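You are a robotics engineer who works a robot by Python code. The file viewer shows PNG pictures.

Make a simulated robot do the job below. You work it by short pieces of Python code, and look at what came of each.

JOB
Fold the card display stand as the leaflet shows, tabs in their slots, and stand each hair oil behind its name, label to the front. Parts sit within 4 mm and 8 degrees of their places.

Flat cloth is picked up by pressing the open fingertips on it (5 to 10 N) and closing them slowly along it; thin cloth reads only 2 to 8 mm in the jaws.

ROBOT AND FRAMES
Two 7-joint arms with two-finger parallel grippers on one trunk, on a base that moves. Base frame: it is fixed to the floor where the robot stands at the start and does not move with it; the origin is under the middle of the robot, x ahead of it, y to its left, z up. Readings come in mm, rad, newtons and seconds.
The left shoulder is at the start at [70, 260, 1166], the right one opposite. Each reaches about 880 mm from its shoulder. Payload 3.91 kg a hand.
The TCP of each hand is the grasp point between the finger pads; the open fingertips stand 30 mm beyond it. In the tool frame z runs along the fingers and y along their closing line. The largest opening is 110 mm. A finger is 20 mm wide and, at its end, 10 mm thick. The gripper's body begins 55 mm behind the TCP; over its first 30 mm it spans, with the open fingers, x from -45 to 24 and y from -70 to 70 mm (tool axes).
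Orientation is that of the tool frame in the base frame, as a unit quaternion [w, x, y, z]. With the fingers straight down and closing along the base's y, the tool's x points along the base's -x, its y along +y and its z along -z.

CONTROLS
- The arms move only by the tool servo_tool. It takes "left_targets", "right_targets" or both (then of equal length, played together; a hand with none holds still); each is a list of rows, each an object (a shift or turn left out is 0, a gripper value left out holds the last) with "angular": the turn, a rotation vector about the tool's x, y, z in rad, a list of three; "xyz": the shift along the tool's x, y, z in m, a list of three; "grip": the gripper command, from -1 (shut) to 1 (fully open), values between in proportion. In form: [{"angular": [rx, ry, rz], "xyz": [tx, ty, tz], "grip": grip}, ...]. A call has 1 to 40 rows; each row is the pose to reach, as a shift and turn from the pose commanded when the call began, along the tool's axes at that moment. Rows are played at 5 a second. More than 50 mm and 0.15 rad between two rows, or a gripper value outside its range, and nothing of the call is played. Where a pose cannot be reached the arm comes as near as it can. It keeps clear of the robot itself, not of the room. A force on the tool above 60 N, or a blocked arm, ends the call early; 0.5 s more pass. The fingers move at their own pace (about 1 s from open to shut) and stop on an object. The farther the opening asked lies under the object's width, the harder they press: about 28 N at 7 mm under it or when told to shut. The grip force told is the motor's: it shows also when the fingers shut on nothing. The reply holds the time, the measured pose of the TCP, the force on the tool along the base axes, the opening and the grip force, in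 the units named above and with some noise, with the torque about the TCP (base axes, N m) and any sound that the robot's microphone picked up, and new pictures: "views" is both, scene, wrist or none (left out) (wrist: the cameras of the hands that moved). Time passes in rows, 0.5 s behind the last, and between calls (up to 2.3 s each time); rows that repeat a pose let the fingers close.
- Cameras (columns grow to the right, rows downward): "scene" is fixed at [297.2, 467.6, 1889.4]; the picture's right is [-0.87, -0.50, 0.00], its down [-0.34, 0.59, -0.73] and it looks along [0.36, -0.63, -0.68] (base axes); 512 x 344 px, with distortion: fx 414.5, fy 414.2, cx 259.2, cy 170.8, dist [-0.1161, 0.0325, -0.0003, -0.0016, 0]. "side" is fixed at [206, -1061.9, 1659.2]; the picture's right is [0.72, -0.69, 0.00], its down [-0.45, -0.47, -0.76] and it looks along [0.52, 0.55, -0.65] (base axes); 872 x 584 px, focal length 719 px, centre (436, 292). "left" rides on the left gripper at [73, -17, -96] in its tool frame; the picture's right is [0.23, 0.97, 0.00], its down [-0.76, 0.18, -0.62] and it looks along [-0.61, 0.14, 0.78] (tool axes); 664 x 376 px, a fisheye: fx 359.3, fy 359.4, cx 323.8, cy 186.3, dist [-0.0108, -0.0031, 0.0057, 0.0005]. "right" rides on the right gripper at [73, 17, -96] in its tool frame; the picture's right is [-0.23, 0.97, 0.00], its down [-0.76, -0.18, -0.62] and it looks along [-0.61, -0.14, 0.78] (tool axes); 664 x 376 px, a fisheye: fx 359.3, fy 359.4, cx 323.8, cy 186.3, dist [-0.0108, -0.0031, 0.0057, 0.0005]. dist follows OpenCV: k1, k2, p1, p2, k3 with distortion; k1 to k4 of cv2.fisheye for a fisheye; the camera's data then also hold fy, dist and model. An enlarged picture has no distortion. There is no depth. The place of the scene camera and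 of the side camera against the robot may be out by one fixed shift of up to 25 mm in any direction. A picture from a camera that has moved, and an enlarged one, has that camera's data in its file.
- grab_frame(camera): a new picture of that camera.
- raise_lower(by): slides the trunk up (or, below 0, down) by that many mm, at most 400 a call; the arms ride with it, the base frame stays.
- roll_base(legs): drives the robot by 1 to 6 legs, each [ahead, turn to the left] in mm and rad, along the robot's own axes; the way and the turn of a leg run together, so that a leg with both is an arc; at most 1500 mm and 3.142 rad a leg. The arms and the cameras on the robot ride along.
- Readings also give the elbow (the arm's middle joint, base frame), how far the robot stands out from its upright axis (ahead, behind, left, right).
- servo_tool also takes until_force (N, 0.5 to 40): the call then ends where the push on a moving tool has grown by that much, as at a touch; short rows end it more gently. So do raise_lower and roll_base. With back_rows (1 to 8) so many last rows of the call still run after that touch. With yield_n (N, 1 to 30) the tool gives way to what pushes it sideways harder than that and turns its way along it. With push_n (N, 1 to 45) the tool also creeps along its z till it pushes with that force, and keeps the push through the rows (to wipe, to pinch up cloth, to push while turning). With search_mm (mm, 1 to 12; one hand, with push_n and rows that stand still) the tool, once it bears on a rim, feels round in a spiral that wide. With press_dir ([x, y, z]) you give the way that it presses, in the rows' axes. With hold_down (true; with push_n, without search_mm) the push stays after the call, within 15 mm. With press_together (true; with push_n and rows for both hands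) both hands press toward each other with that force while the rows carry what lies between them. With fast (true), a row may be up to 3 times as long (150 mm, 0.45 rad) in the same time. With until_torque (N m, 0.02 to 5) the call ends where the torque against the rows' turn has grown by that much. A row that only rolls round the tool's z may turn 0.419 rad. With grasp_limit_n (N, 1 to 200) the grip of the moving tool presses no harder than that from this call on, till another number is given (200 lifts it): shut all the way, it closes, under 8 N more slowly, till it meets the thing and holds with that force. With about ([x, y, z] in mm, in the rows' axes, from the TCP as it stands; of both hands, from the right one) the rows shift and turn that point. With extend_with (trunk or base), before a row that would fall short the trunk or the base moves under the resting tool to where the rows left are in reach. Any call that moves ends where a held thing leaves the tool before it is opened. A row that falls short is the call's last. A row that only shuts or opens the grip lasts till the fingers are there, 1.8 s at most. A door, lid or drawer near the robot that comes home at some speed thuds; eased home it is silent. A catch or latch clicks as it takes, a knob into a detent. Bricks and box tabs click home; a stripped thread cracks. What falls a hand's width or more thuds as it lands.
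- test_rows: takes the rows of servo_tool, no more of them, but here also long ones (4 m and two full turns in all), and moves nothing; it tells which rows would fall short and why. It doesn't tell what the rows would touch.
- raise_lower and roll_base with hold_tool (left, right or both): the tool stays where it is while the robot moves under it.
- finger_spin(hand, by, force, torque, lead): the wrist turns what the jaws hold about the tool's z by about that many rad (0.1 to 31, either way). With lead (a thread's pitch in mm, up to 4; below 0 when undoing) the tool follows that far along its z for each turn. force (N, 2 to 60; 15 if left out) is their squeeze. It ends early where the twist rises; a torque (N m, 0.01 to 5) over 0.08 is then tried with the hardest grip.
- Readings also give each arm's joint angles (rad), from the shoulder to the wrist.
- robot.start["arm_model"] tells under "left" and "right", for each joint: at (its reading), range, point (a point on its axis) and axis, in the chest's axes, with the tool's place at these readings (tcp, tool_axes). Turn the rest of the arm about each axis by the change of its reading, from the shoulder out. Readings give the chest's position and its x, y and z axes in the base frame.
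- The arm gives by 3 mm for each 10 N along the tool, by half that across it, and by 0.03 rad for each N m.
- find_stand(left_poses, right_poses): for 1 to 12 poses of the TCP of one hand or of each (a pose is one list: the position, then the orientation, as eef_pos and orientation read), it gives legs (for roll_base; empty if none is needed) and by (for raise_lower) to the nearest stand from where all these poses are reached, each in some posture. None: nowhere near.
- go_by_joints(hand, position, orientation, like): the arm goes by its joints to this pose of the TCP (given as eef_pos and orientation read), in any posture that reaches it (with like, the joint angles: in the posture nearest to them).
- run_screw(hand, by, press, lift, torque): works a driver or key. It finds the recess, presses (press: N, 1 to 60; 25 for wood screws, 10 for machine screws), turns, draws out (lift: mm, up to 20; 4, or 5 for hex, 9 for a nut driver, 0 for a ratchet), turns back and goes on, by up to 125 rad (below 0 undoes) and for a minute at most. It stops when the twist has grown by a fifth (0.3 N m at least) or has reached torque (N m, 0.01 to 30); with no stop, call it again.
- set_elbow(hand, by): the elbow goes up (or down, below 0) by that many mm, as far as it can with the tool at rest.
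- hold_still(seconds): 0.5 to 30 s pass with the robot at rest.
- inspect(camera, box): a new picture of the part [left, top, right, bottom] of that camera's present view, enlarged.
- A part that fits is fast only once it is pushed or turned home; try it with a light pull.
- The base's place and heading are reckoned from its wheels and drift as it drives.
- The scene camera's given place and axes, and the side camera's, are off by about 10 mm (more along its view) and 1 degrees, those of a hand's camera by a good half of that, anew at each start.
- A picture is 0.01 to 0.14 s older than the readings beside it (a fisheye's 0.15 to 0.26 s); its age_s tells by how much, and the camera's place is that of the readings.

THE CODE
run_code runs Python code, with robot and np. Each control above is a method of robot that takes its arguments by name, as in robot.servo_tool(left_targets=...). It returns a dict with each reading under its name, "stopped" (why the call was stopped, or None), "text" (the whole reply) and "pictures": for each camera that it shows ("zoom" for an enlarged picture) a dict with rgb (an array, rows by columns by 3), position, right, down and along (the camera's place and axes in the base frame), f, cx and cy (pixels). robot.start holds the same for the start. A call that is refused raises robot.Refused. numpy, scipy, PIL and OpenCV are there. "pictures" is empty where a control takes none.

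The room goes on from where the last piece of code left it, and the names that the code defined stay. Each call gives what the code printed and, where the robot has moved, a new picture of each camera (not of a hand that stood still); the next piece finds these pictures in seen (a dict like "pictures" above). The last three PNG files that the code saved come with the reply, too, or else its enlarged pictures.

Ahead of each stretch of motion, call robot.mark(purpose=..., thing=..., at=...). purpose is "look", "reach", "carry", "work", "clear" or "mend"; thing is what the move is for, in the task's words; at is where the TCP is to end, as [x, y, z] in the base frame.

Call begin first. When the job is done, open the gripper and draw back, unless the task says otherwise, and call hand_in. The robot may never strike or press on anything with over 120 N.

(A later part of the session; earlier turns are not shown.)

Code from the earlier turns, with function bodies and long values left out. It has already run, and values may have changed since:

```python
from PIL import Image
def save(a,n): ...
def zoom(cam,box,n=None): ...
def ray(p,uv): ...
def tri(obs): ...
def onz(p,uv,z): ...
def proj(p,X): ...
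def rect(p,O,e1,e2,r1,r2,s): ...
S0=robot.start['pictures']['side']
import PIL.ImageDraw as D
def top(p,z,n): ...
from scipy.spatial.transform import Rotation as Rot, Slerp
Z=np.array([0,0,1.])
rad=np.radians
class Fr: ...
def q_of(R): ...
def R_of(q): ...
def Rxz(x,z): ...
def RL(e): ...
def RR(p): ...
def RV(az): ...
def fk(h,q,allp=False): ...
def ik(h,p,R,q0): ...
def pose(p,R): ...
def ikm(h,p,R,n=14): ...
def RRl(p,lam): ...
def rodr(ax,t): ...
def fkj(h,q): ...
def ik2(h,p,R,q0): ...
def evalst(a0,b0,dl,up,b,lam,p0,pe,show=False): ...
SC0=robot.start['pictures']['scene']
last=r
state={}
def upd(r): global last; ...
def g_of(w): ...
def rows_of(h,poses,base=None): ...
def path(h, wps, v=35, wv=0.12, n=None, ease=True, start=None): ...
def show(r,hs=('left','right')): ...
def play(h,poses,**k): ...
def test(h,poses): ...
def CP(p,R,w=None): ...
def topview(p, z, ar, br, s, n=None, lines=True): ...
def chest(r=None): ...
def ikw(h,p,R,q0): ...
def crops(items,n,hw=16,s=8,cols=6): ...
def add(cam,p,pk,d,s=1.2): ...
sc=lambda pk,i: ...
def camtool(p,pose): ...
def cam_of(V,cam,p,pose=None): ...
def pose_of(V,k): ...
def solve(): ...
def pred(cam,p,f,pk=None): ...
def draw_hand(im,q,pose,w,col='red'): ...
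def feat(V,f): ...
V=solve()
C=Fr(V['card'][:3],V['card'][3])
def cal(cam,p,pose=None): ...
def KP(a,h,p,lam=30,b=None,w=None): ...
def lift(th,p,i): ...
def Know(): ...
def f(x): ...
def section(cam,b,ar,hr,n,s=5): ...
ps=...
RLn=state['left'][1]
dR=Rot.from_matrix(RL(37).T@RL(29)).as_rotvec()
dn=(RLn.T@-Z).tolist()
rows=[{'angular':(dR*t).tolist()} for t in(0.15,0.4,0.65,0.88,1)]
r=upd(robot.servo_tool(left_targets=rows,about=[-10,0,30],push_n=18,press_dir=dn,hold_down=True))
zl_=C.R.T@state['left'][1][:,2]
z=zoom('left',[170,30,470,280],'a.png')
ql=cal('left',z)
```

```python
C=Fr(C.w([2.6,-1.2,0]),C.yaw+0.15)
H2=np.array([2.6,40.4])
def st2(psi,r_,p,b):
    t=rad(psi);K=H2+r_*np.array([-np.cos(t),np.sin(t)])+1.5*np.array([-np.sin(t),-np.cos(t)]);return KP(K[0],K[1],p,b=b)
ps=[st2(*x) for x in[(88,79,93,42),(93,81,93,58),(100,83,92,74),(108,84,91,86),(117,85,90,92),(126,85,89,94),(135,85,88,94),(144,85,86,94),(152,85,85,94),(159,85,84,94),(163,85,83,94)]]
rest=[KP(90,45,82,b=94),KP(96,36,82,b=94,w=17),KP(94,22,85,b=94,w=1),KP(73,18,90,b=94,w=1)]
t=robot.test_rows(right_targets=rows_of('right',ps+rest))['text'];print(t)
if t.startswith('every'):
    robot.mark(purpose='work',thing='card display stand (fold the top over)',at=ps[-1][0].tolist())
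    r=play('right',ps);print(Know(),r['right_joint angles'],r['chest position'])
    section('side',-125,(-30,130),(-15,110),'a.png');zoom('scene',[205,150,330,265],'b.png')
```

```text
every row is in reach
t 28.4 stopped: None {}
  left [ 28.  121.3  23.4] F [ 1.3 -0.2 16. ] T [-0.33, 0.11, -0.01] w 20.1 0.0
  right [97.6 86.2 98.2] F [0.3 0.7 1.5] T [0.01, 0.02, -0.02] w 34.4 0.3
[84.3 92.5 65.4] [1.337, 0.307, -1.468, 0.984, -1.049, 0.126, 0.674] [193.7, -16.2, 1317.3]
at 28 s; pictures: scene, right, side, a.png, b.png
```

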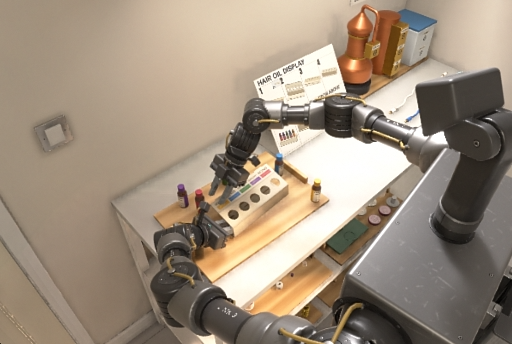

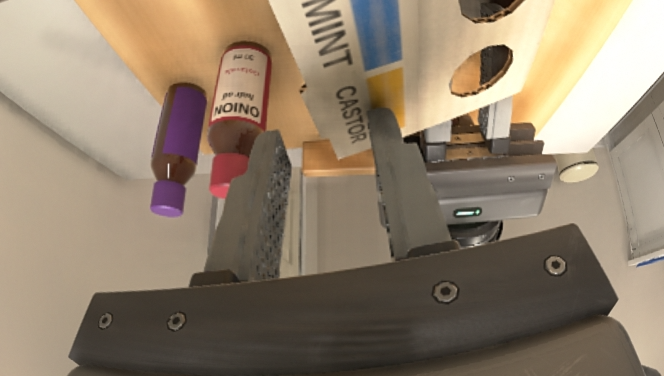

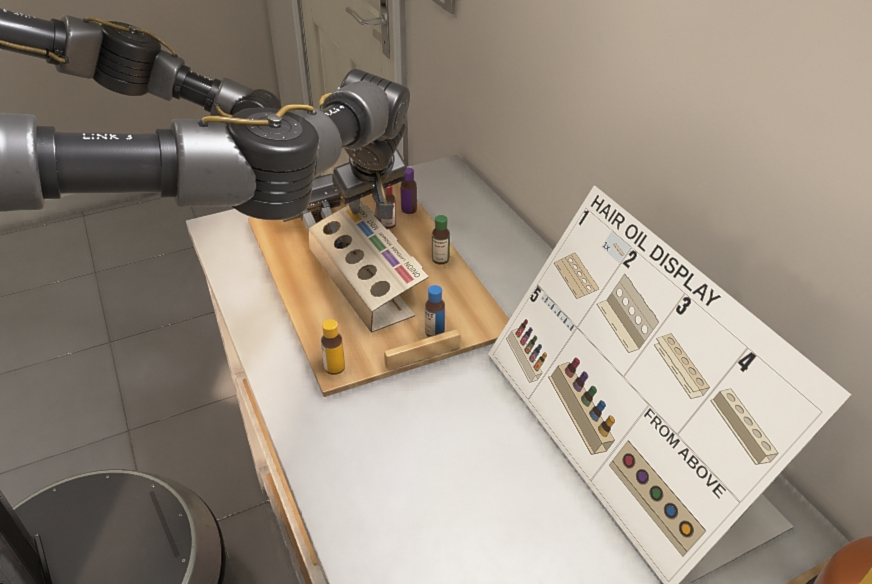

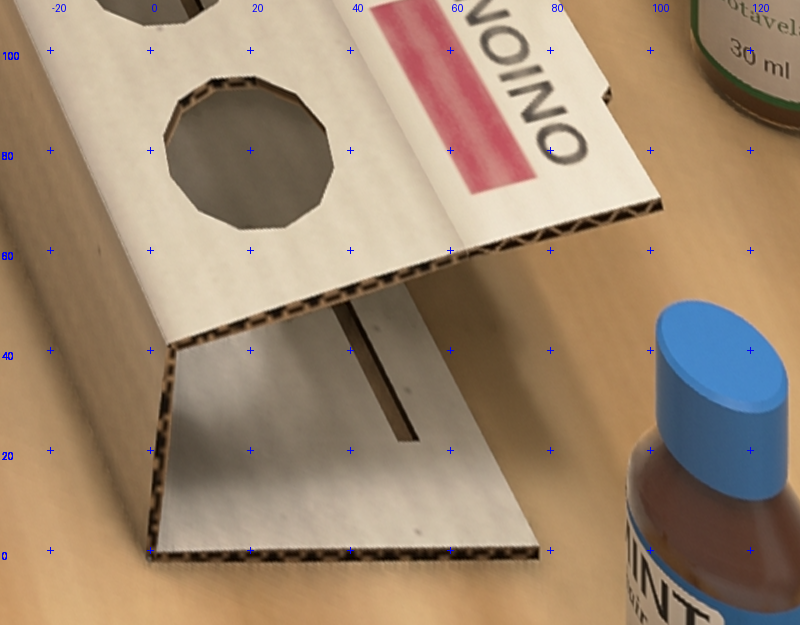

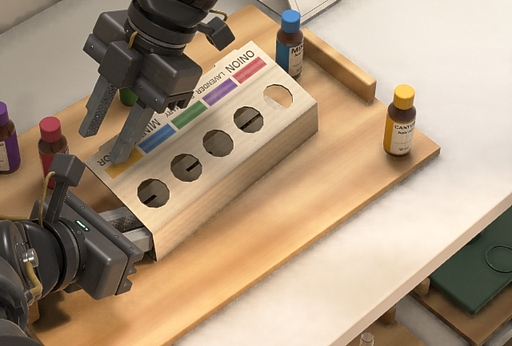

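```python
KB=93
def OP(a,h,p,w=0.01):
    return KP(a+10*np.sin(rad(p)),h+10*np.cos(rad(p)),p,w=w)
a1=[KP(85.5,58,83),KP(86,50,83),KP(86,43,83)]
x=KP(86,40.5,83)
ps=a1+[(x[0],x[1],0)]*3+[OP(92.5,37,83),OP(92,31,84),OP(89,25,85),OP(85,21.5,86),OP(81,19.5,87),OP(78,19,87)]
robot.mark(purpose='work',thing='card display stand (fold the top level and the front down)',at=ps[-1][0].tolist())
r=play('right',ps,until_force=15);print(Know(),r['right_joint angles'])
section('side',-125,(-30,130),(-15,80),'a.png',6);zoom('left',[150,20,470,290],'b.png')
```

```text
t 31.6 stopped: None {}
  left [ 28.4 121.5  22.9] F [-1.8  0.6 18. ] T [-0.45, 0.15, 0.0] w 20.2 0.1
  right [87.3 86.5 52.2] F [ 2.1 -0.9  1.8] T [-0.08, -0.07, -0.03] w 0.0 20.2
[89.2 92.8 21.3] [1.281, 0.255, -1.499, 0.852, -1.035, 0.188, 0.618]
at 32 s; pictures: scene, right, side, a.png, b.png
```

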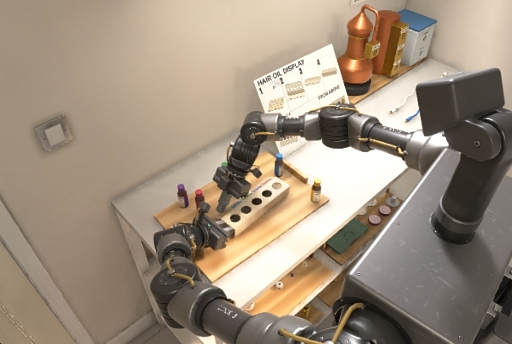

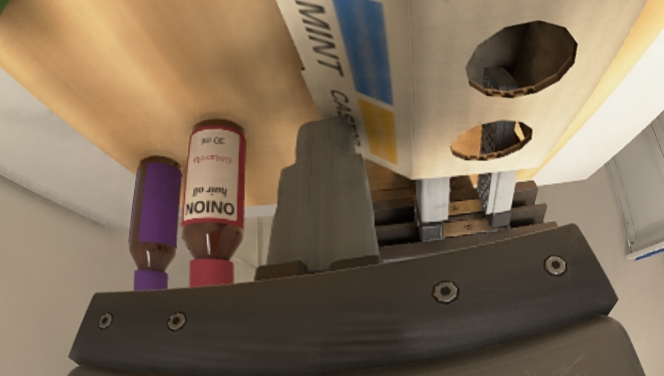

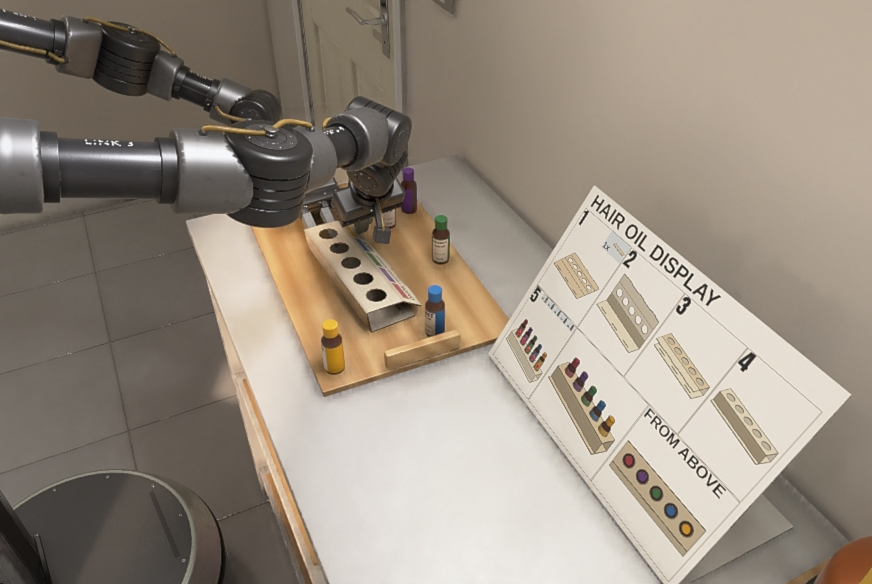

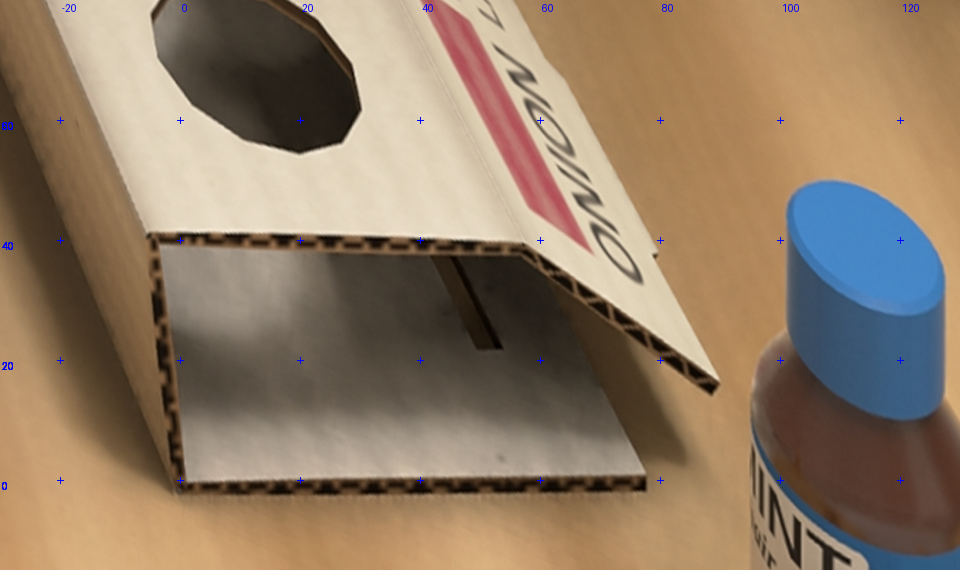

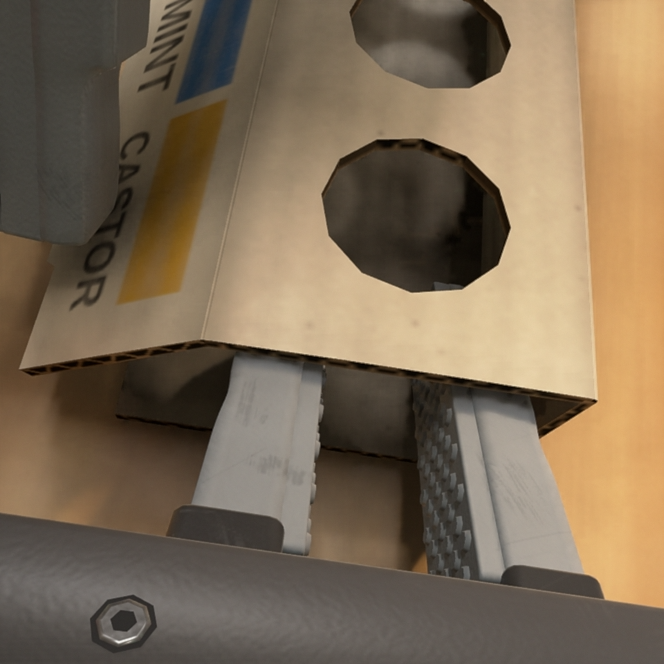

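```python
ps=[OP(76,18.5,88),OP(73,16.8,89),OP(70,16,90),OP(67,15.5,91),OP(65,15.5,92)]
robot.mark(purpose='work',thing='card display stand (fold the front in, tabs to the slots)',at=ps[-1][0].tolist())
r=play('right',ps,until_force=8);print(Know(),r['right_joint angles']);print(r['text'][:300])
section('side',-125,(-20,100),(-10,60),'a.png',8);zoom('right',[250,0,420,170],'b.png')
```

```text
t 32.9 stopped: None {}
  left [ 28.3 121.4  23. ] F [-4.1  1.1 18.5] T [-0.42, 0.06, 0.06] w 19.3 0.0
  right [77.9 86.2 45.9] F [ 5.  -1.9 -0.9] T [-0.08, -0.12, -0.04] w 0.0 20.1
[76.8 92.5 15. ] [1.288, 0.201, -1.536, 0.731, -1.094, 0.293, 0.595]
clock: 32.9
left_eef_pos: [779.0, -183.2, 897.0]
left_orientation: [-0.407, -0.524, 0.677, -0.318]
left_force: [-3.7, 2.0, 18.5]
left_still pressing with: 18
left_wrist_torque: [-0.42, 0.06, 0.06]
left_width: 19.3
left_finger_force: 0.0
left_joint angles: [1.119, 0.089, -1.682, 0.752, -0.468, 0.689,
at 33 s; pictures: scene, right, side, a.png, b.png
```

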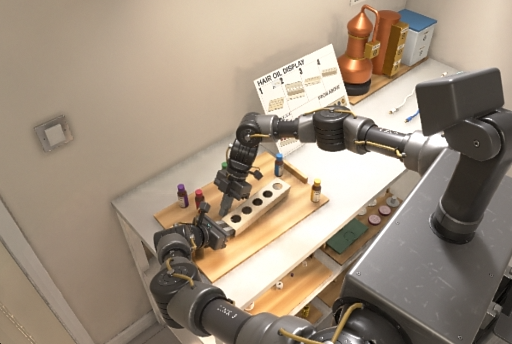

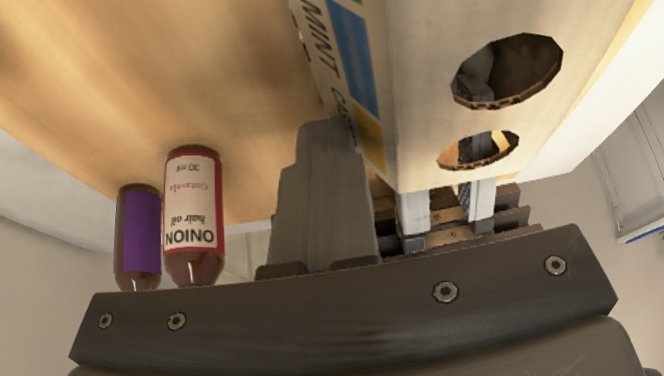

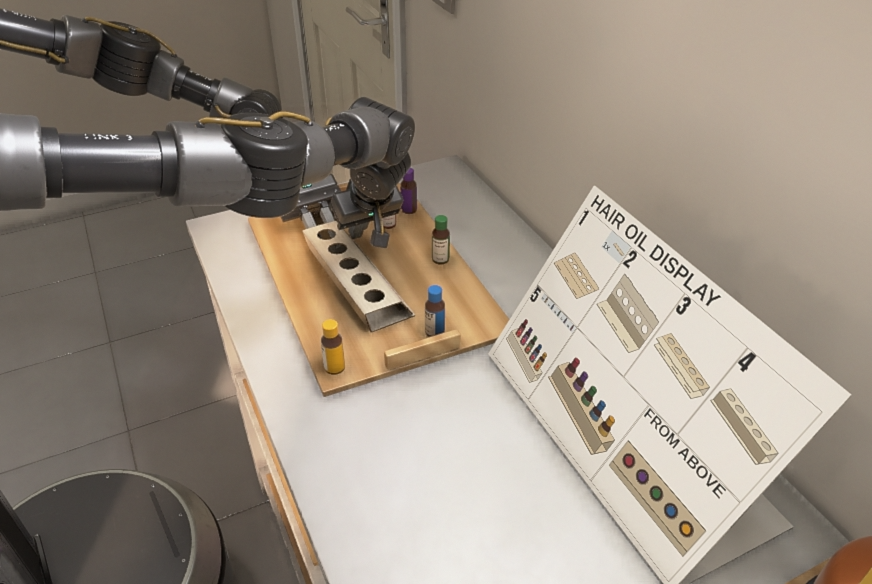

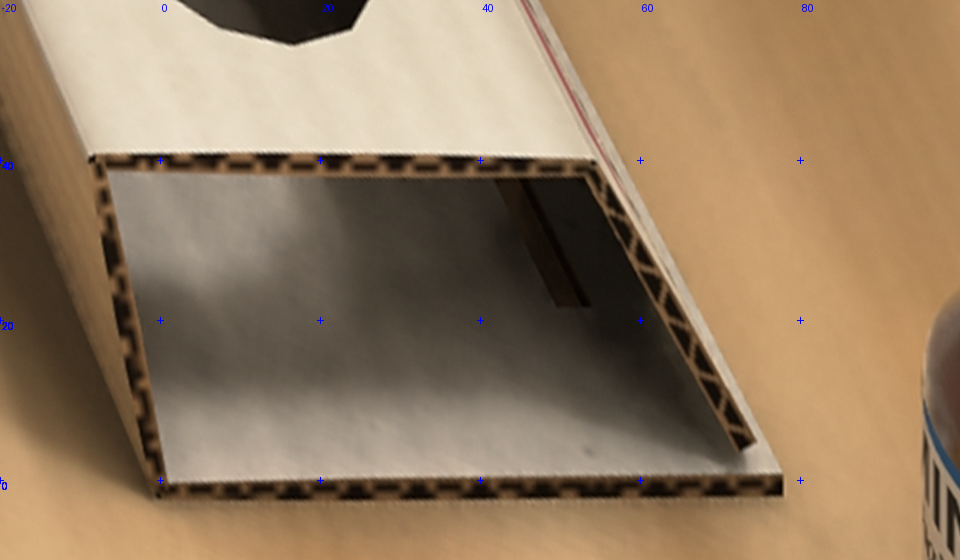

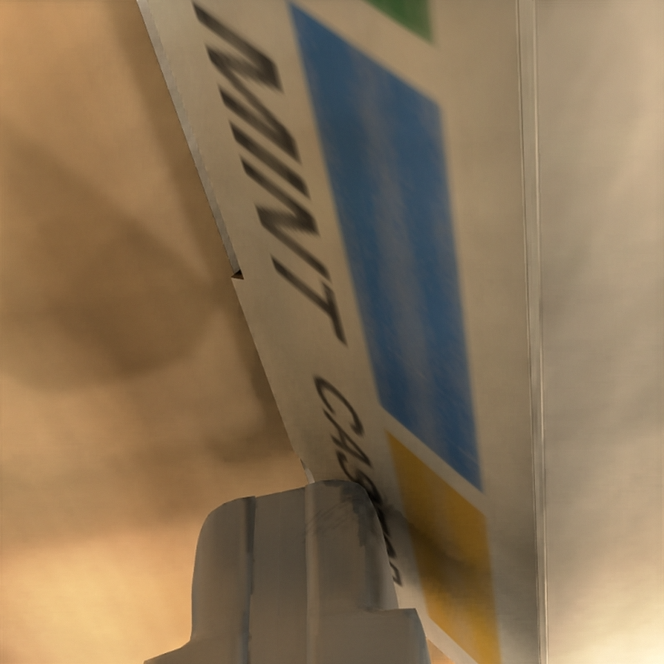

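```python
def rel(h,ds,**k):
    p,R=state[h];return play(h,[(p+C.R@np.array(d,float),R) for d in ds],**k)
r=rel('right',[(-1.5,0,0),(-3,0,0.1),(-4.5,0,0.3),(-5.8,0,0.5)],until_force=8);print(Know());print([l for l in r['text'].split('\n') if not l.startswith(('left_','right_'))])
section('side',-125,(-20,100),(-10,60),'a.png',8);zoom('right',[250,0,420,170],'b.png')
```

```text
t 34.1 stopped: None {}
  left [ 28.1 121.4  23. ] F [-4.3  1.2 18.8] T [-0.4, 0.02, 0.04] w 19.3 0.0
  right [71.2 86.5 45.8] F [ 7.2 -1.1  0.3] T [-0.06, -0.14, -0.07] w 0.0 20.3
[70.1 92.8 14.9]
['clock: 34.1', "right joints allow a turn about the tool's z of: [2.793, -4.363]", 'trunk travel left (down, up): [-826.0, 114.0]', 'robot x, y, heading: [191.8, -17.2, -0.177]', 'stands out: [702.0, 284.0, 338.0, 387.0]', 'chest position: [193.3, -15.8, 1316.5]', 'chest axes: [[0.9842, -0.1771, 0.0016], [0.1771, 0.9842, -0.0003], [-0.0015, 0.0005, 1.0]]']
at 34 s; pictures: scene, right, side, a.png, b.png
```

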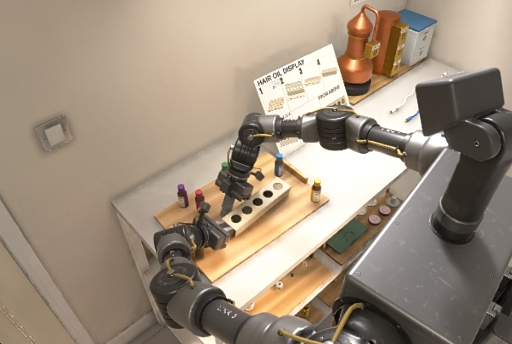

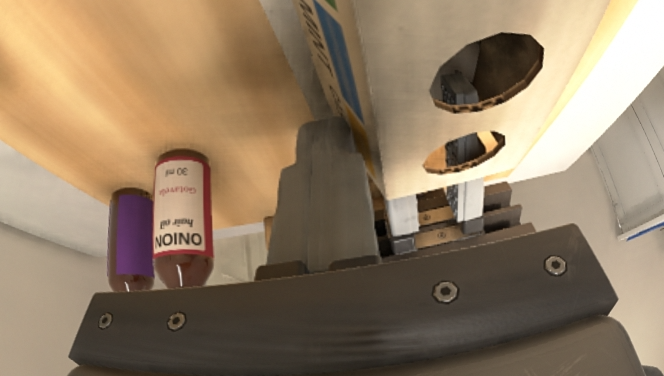

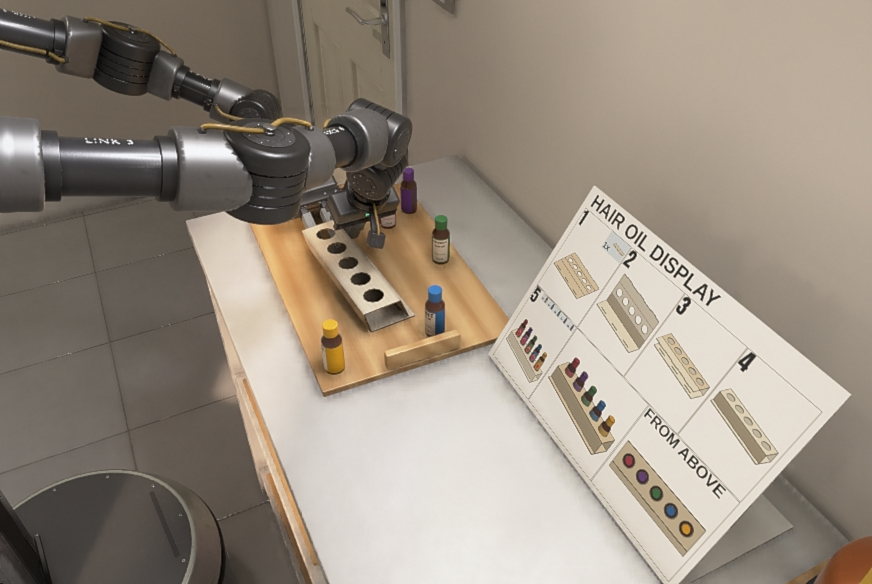

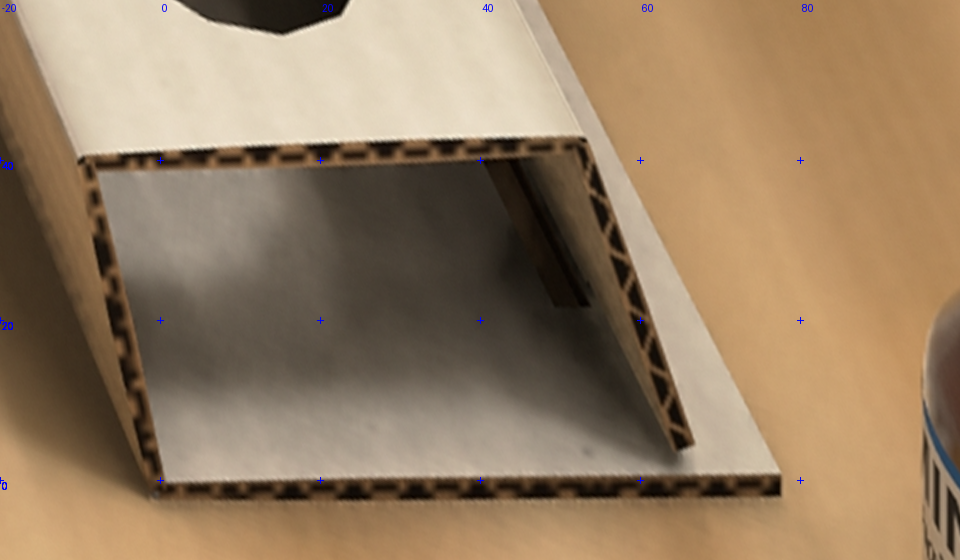

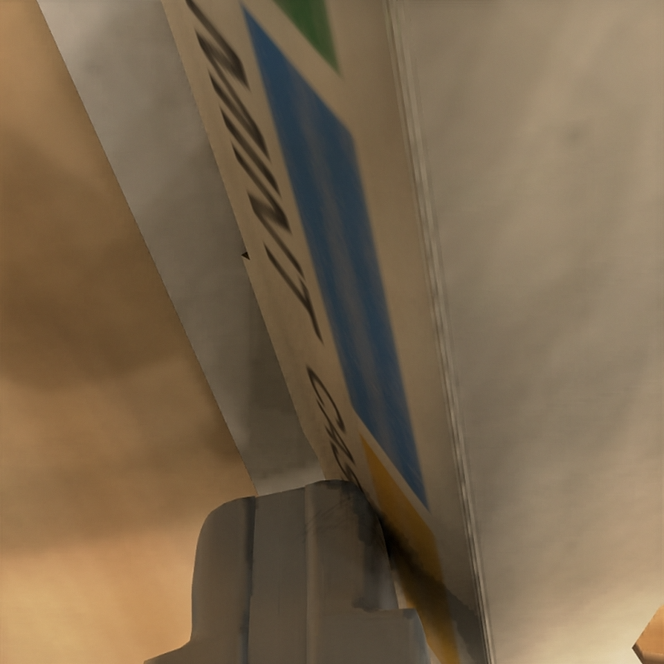

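```python
def extra(r): print([l for l in r['text'].split('\n') if not l.startswith(('left_','right_','chest','robot x','stands','trunk','clock'))])
r=rel('right',[(-1.2,0,0),(-2.3,0,-0.3),(-2.4,0,-1.5),(-2.2,0,-3),(-2.0,0,-4)],until_force=8);print(Know());extra(r)
section('side',-125,(-20,100),(-10,60),'a.png',8);zoom('right',[250,0,420,170],'b.png')
```

```text
t 35.4 stopped: None {'heard': 'click, click, click'}
  left [ 28.1 121.3  22.9] F [-2.3  0.2 17.1] T [-0.43, 0.13, 0.0] w 19.8 0.0
  right [69.1 86.9 45.1] F [ 4.1 -1.2  5.7] T [0.0, -0.05, 0.03] w 0.0 20.5
[67.9 93.3 14.2]
["right joints allow a turn about the tool's z of: [2.793, -4.363]", 'heard: click, click, click']
at 35 s; pictures: scene, side, a.png, b.png
```

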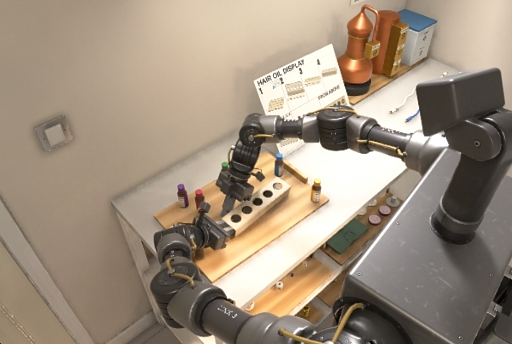

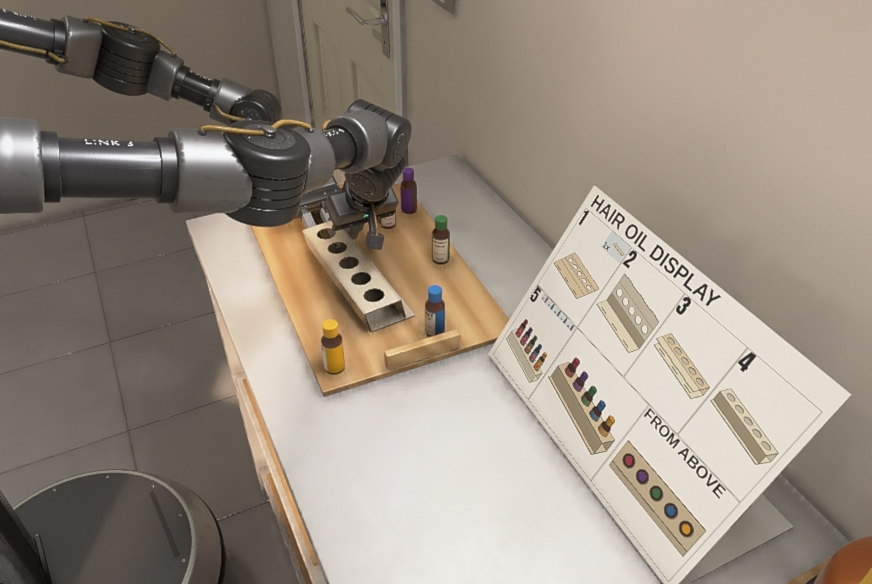

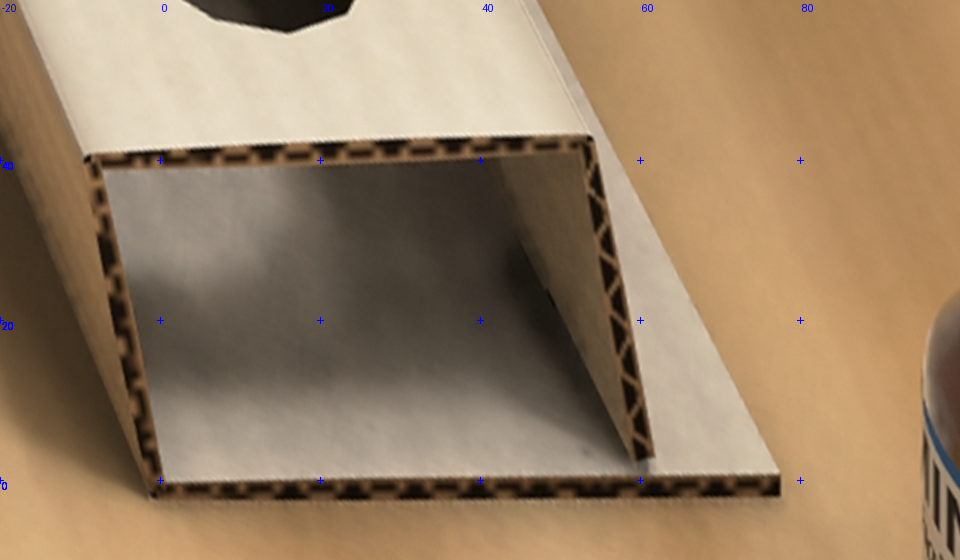

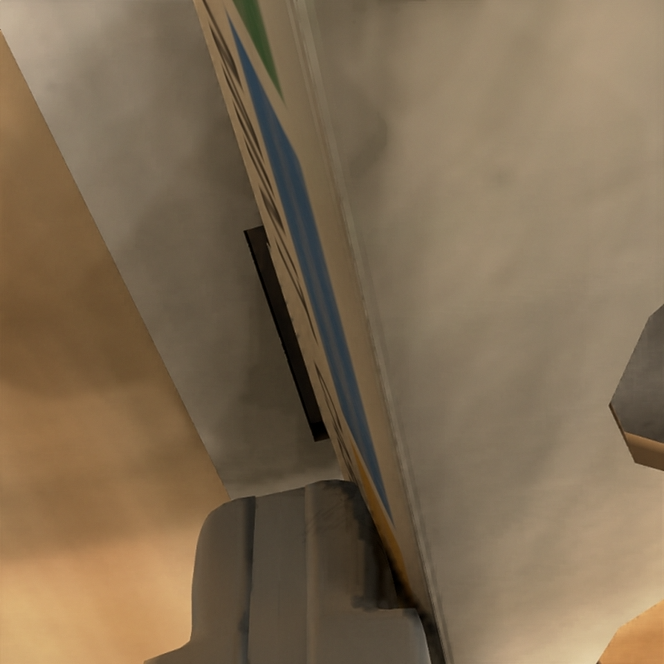

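```python
r=rel('right',[(0.7,0,-0.3),(1.4,0,-0.8),(2,0,-1.2)],until_force=8);print(Know());extra(r)
section('side',-125,(-20,100),(-10,60),'a.png',8);zoom('right',[250,0,420,170],'b.png')
```

```text
t 36.2 stopped: None {}
  left [ 28.1 121.3  22.9] F [-3.1  0.3 17.3] T [-0.41, 0.09, 0.02] w 19.8 0.1
  right [70.7 86.1 43.4] F [ 1.6 -0.2  2.6] T [0.04, -0.03, 0.0] w 0.0 20.3
[69.4 92.5 12.5]
["right joints allow a turn about the tool's z of: [2.967, -4.363]"]
at 36 s; pictures: scene, side, a.png, b.png
```

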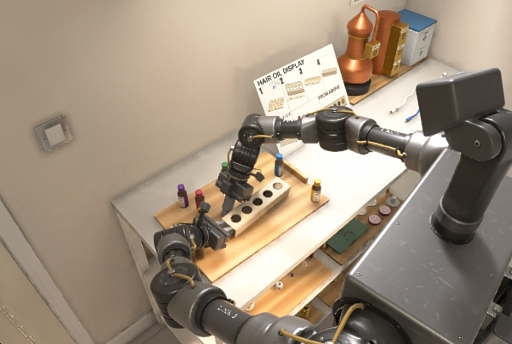

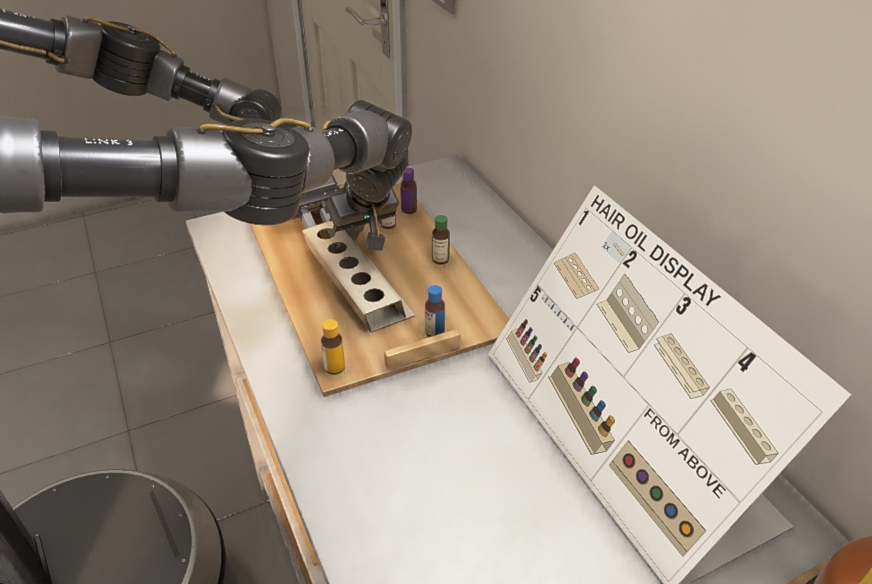

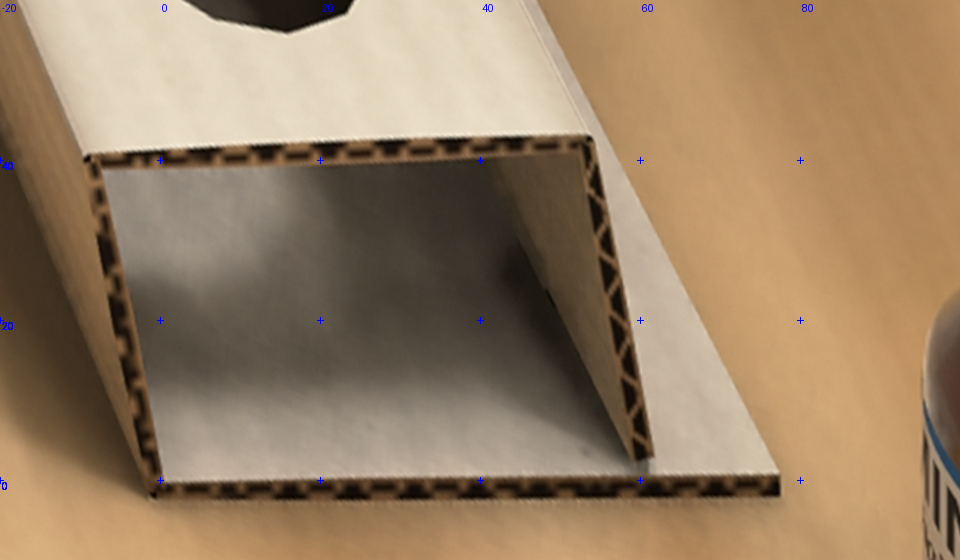

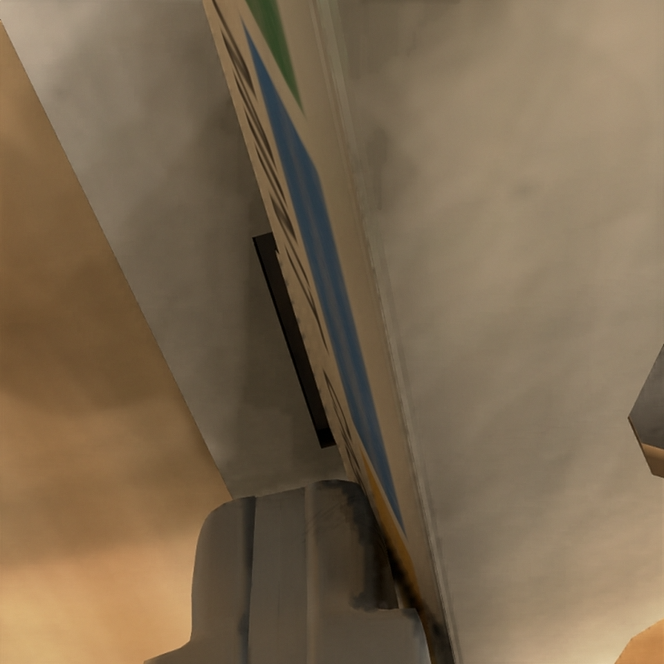

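```python
WR=0.01
wp=[KP(76,20,91),KP(74,46,90),KP(50,58,90),KP(-10,58,90),KP(-28,48,90),KP(-28,35,90),KP(-22,32,90)]
ps=path('right',wp,v=16)+[KP(-19,32,90),KP(-16,32,90),KP(-13.5,32,90),KP(-12,32,90)]
robot.mark(purpose='work',thing='card display stand (push the box square)',at=ps[-1][0].tolist())
r=play('right',ps);print(Know());extra(r)
section('side',-125,(-20,100),(-10,60),'a.png',8);zoom('side',[240,150,420,270],'b.png');zoom('scene',[150,185,260,265],'c.png')
```

```text
t 39.9 stopped: None {}
  left [ 28.  121.2  23. ] F [ 0.2  0.8 17. ] T [-0.35, 0.14, -0.01] w 20.4 0.0
  right [-17.1  86.5  60.8] F [-7.4 -0.7  1.7] T [0.05, 0.15, 0.0] w 0.0 20.2
[-17.5  92.7  29.8]
["right joints allow a turn about the tool's z of: [2.269, -4.363]"]
at 40 s; pictures: scene, right, side, a.png, b.png, c.png
```

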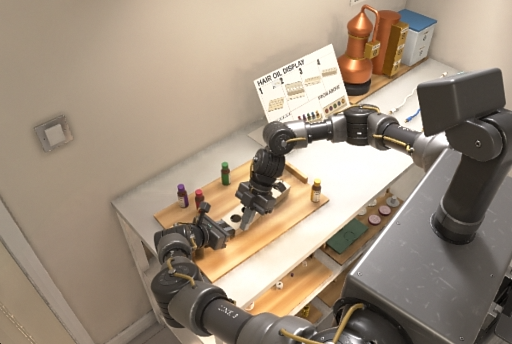

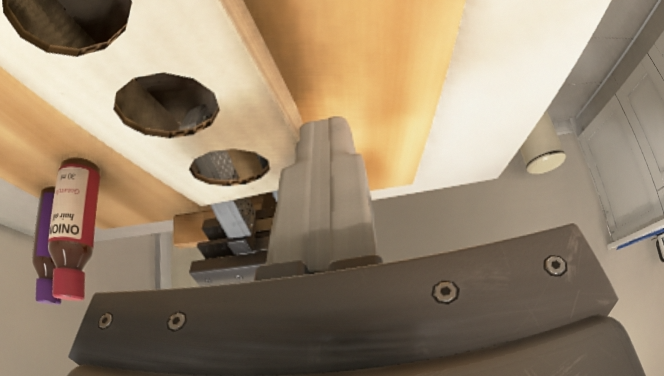

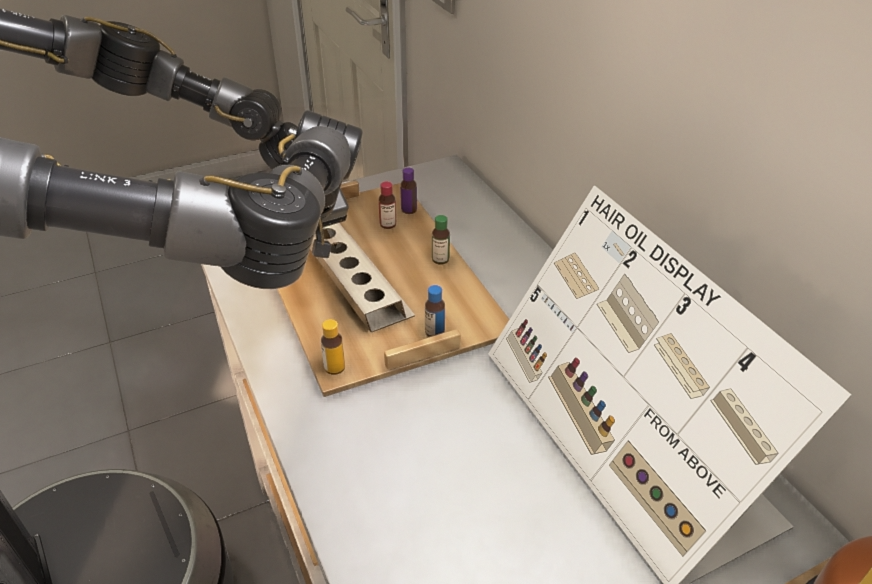

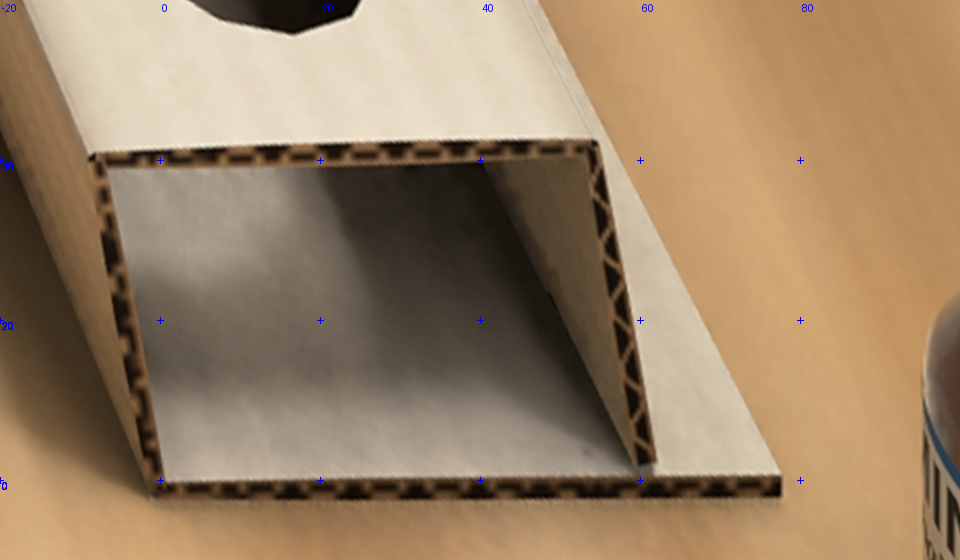

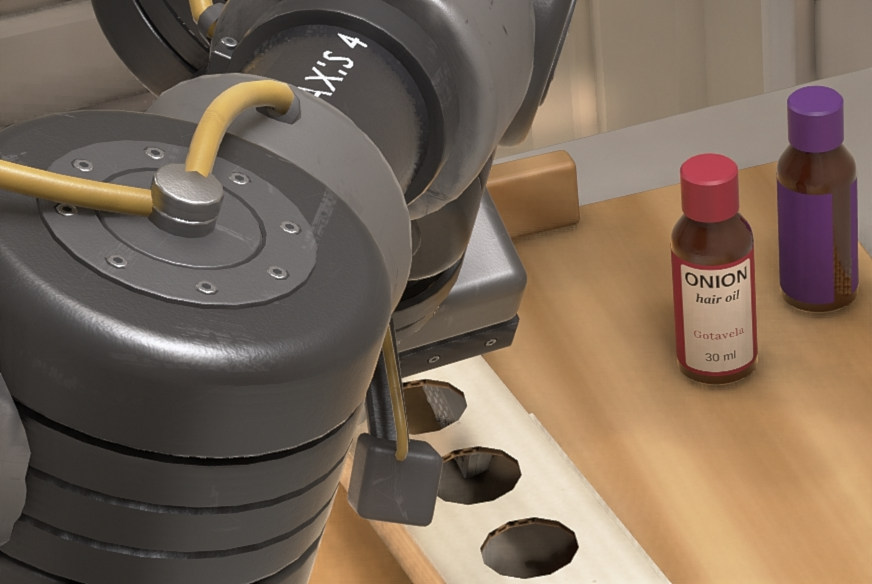

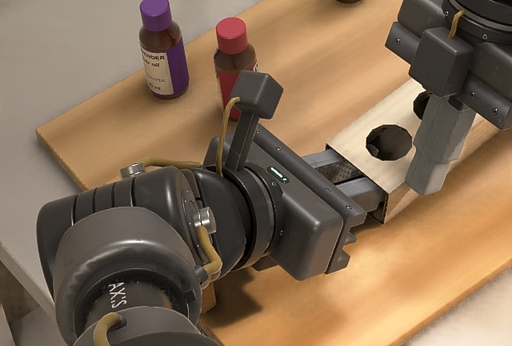

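```python
r=rel('right',[(1.5,0,0.2),(3,0,0.4),(4.2,0,0.5),(5,0,0.6)],until_force=7);print(Know());extra(r)
section('side',-125,(-20,100),(-10,60),'a.png',8);zoom('left',[150,20,470,290],'b.png')
```

```text
t 40.9 stopped: None {}
  left [ 25.8 121.5  22.5] F [ 0.1  0.8 18. ] T [-0.34, 0.12, 0.04] w 20.2 0.1
  right [-12.4  86.8  60.9] F [-8.3 -1.1  1.9] T [0.1, 0.14, 0.18] w 0.0 20.9
[-12.8  93.1  30. ]
["right joints allow a turn about the tool's z of: [2.269, -4.363]"]
at 41 s; pictures: scene, right, side, a.png, b.png
```

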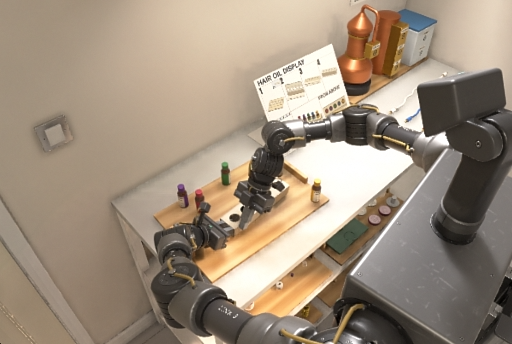

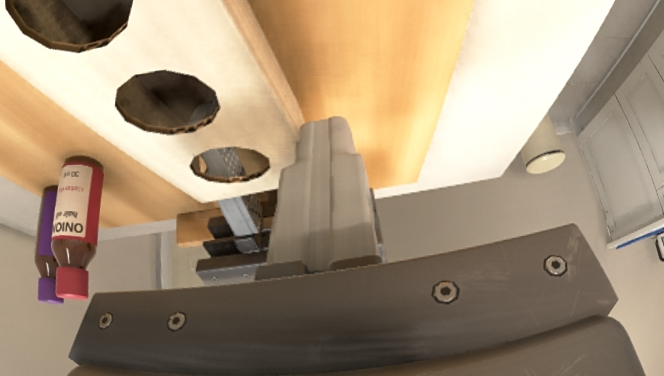

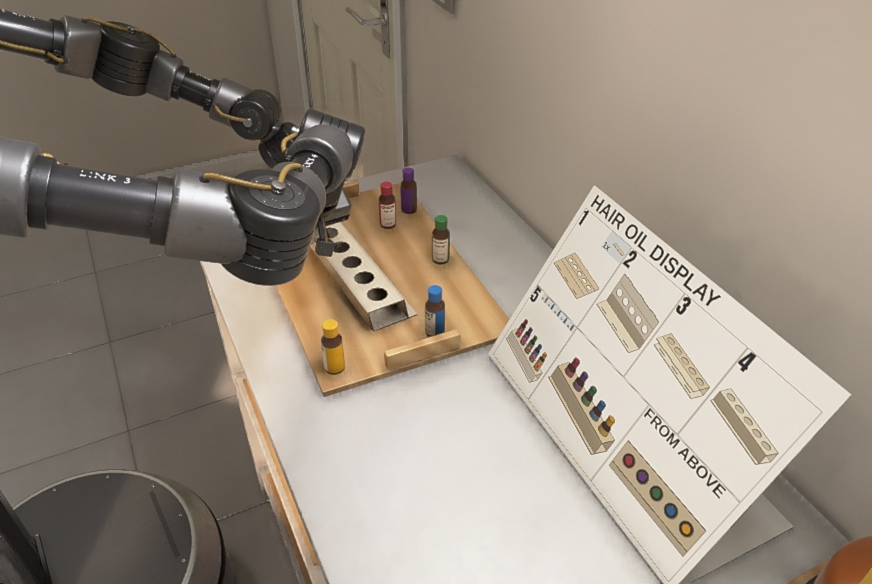

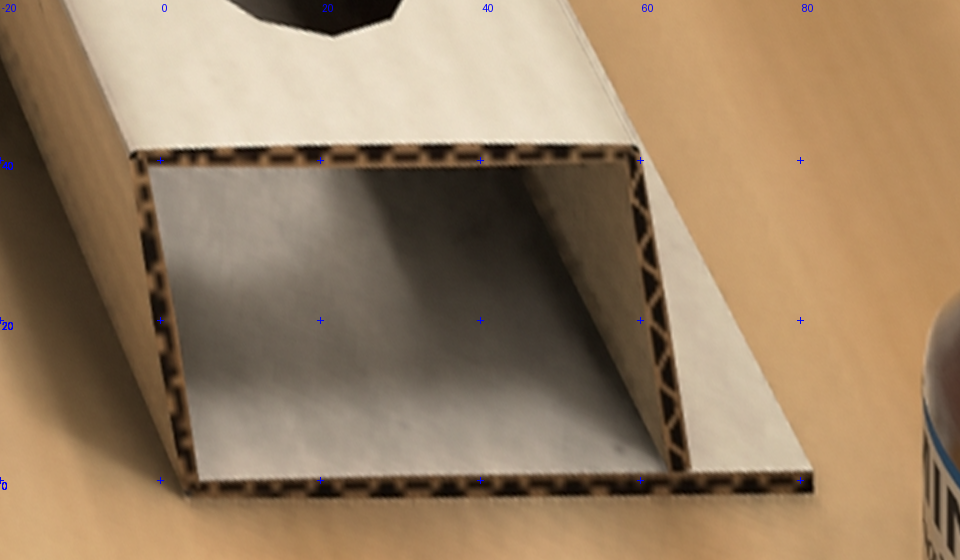

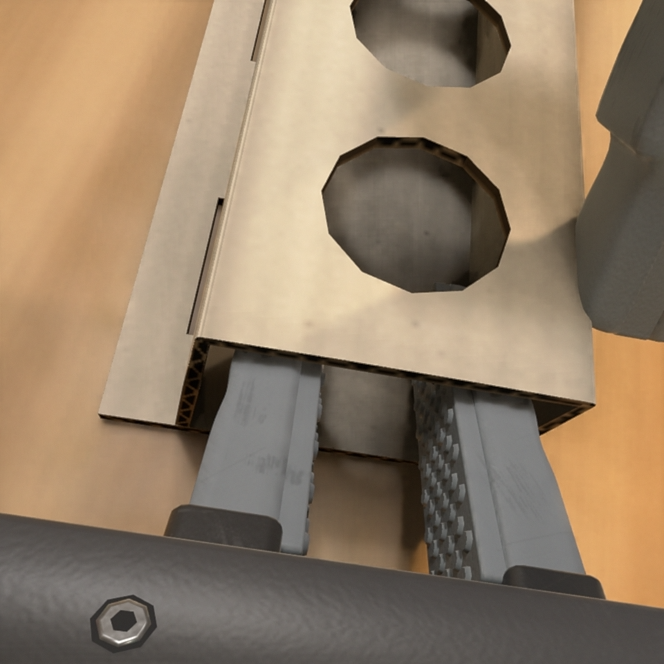

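```python
print(last['text'])
z=zoom('left',[170,0,470,280]);ql=cal('left',z)
topview(ql,0,(-20,100),(0,150),5,'a.png');topview(ql,42,(-20,100),(0,150),5,'b.png')
section('scene',124,(-20,100),(-10,60),'c.png',8);
print(Rot.from_matrix((C.R@RL(28)).T@state['left'][1]).as_rotvec(degrees=True))
```

```text
clock: 40.9
left_eef_pos: [776.6, -182.5, 896.5]
left_orientation: [-0.405, -0.525, 0.678, -0.318]
left_force: [0.3, 0.7, 18.0]
left_still pressing with: 18
left_wrist_torque: [-0.34, 0.12, 0.04]
left_width: 20.2
left_finger_force: 0.1
left_joint angles: [1.119, 0.084, -1.686, 0.742, -0.466, 0.693, -2.384]
left_elbow: [644.6, 168.0, 1146.1]
right_eef_pos: [731.2, -207.0, 934.9]
right_orientation: [0.199, -0.598, 0.759, 0.164]
right_force: [-8.3, 0.9, 1.9]
right_wrist_torque: [0.1, 0.14, 0.18]
right_width: 0.0
right_finger_force: 20.9
right_joint angles: [1.189, 0.449, -1.403, 1.414, -1.091, -0.017, 0.908]
right_elbow: [519.5, -479.1, 1188.2]
right joints allow a turn about the tool's z of: [2.269, -4.363]
trunk travel left (down, up): [-826.0, 114.0]
robot x, y, heading: [191.7, -17.2, -0.177]
stands out: [671.0, 284.0, 336.0, 472.0]
chest position: [192.0, -15.2, 1317.2]
chest axes: [[0.9842, -0.177, 0.003], [0.177, 0.9842, -0.0003], [-0.0029, 0.0009, 1.0]]
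[-0.2 -0.   0.5]
at 41 s; pictures: a.png, b.png, c.png
```

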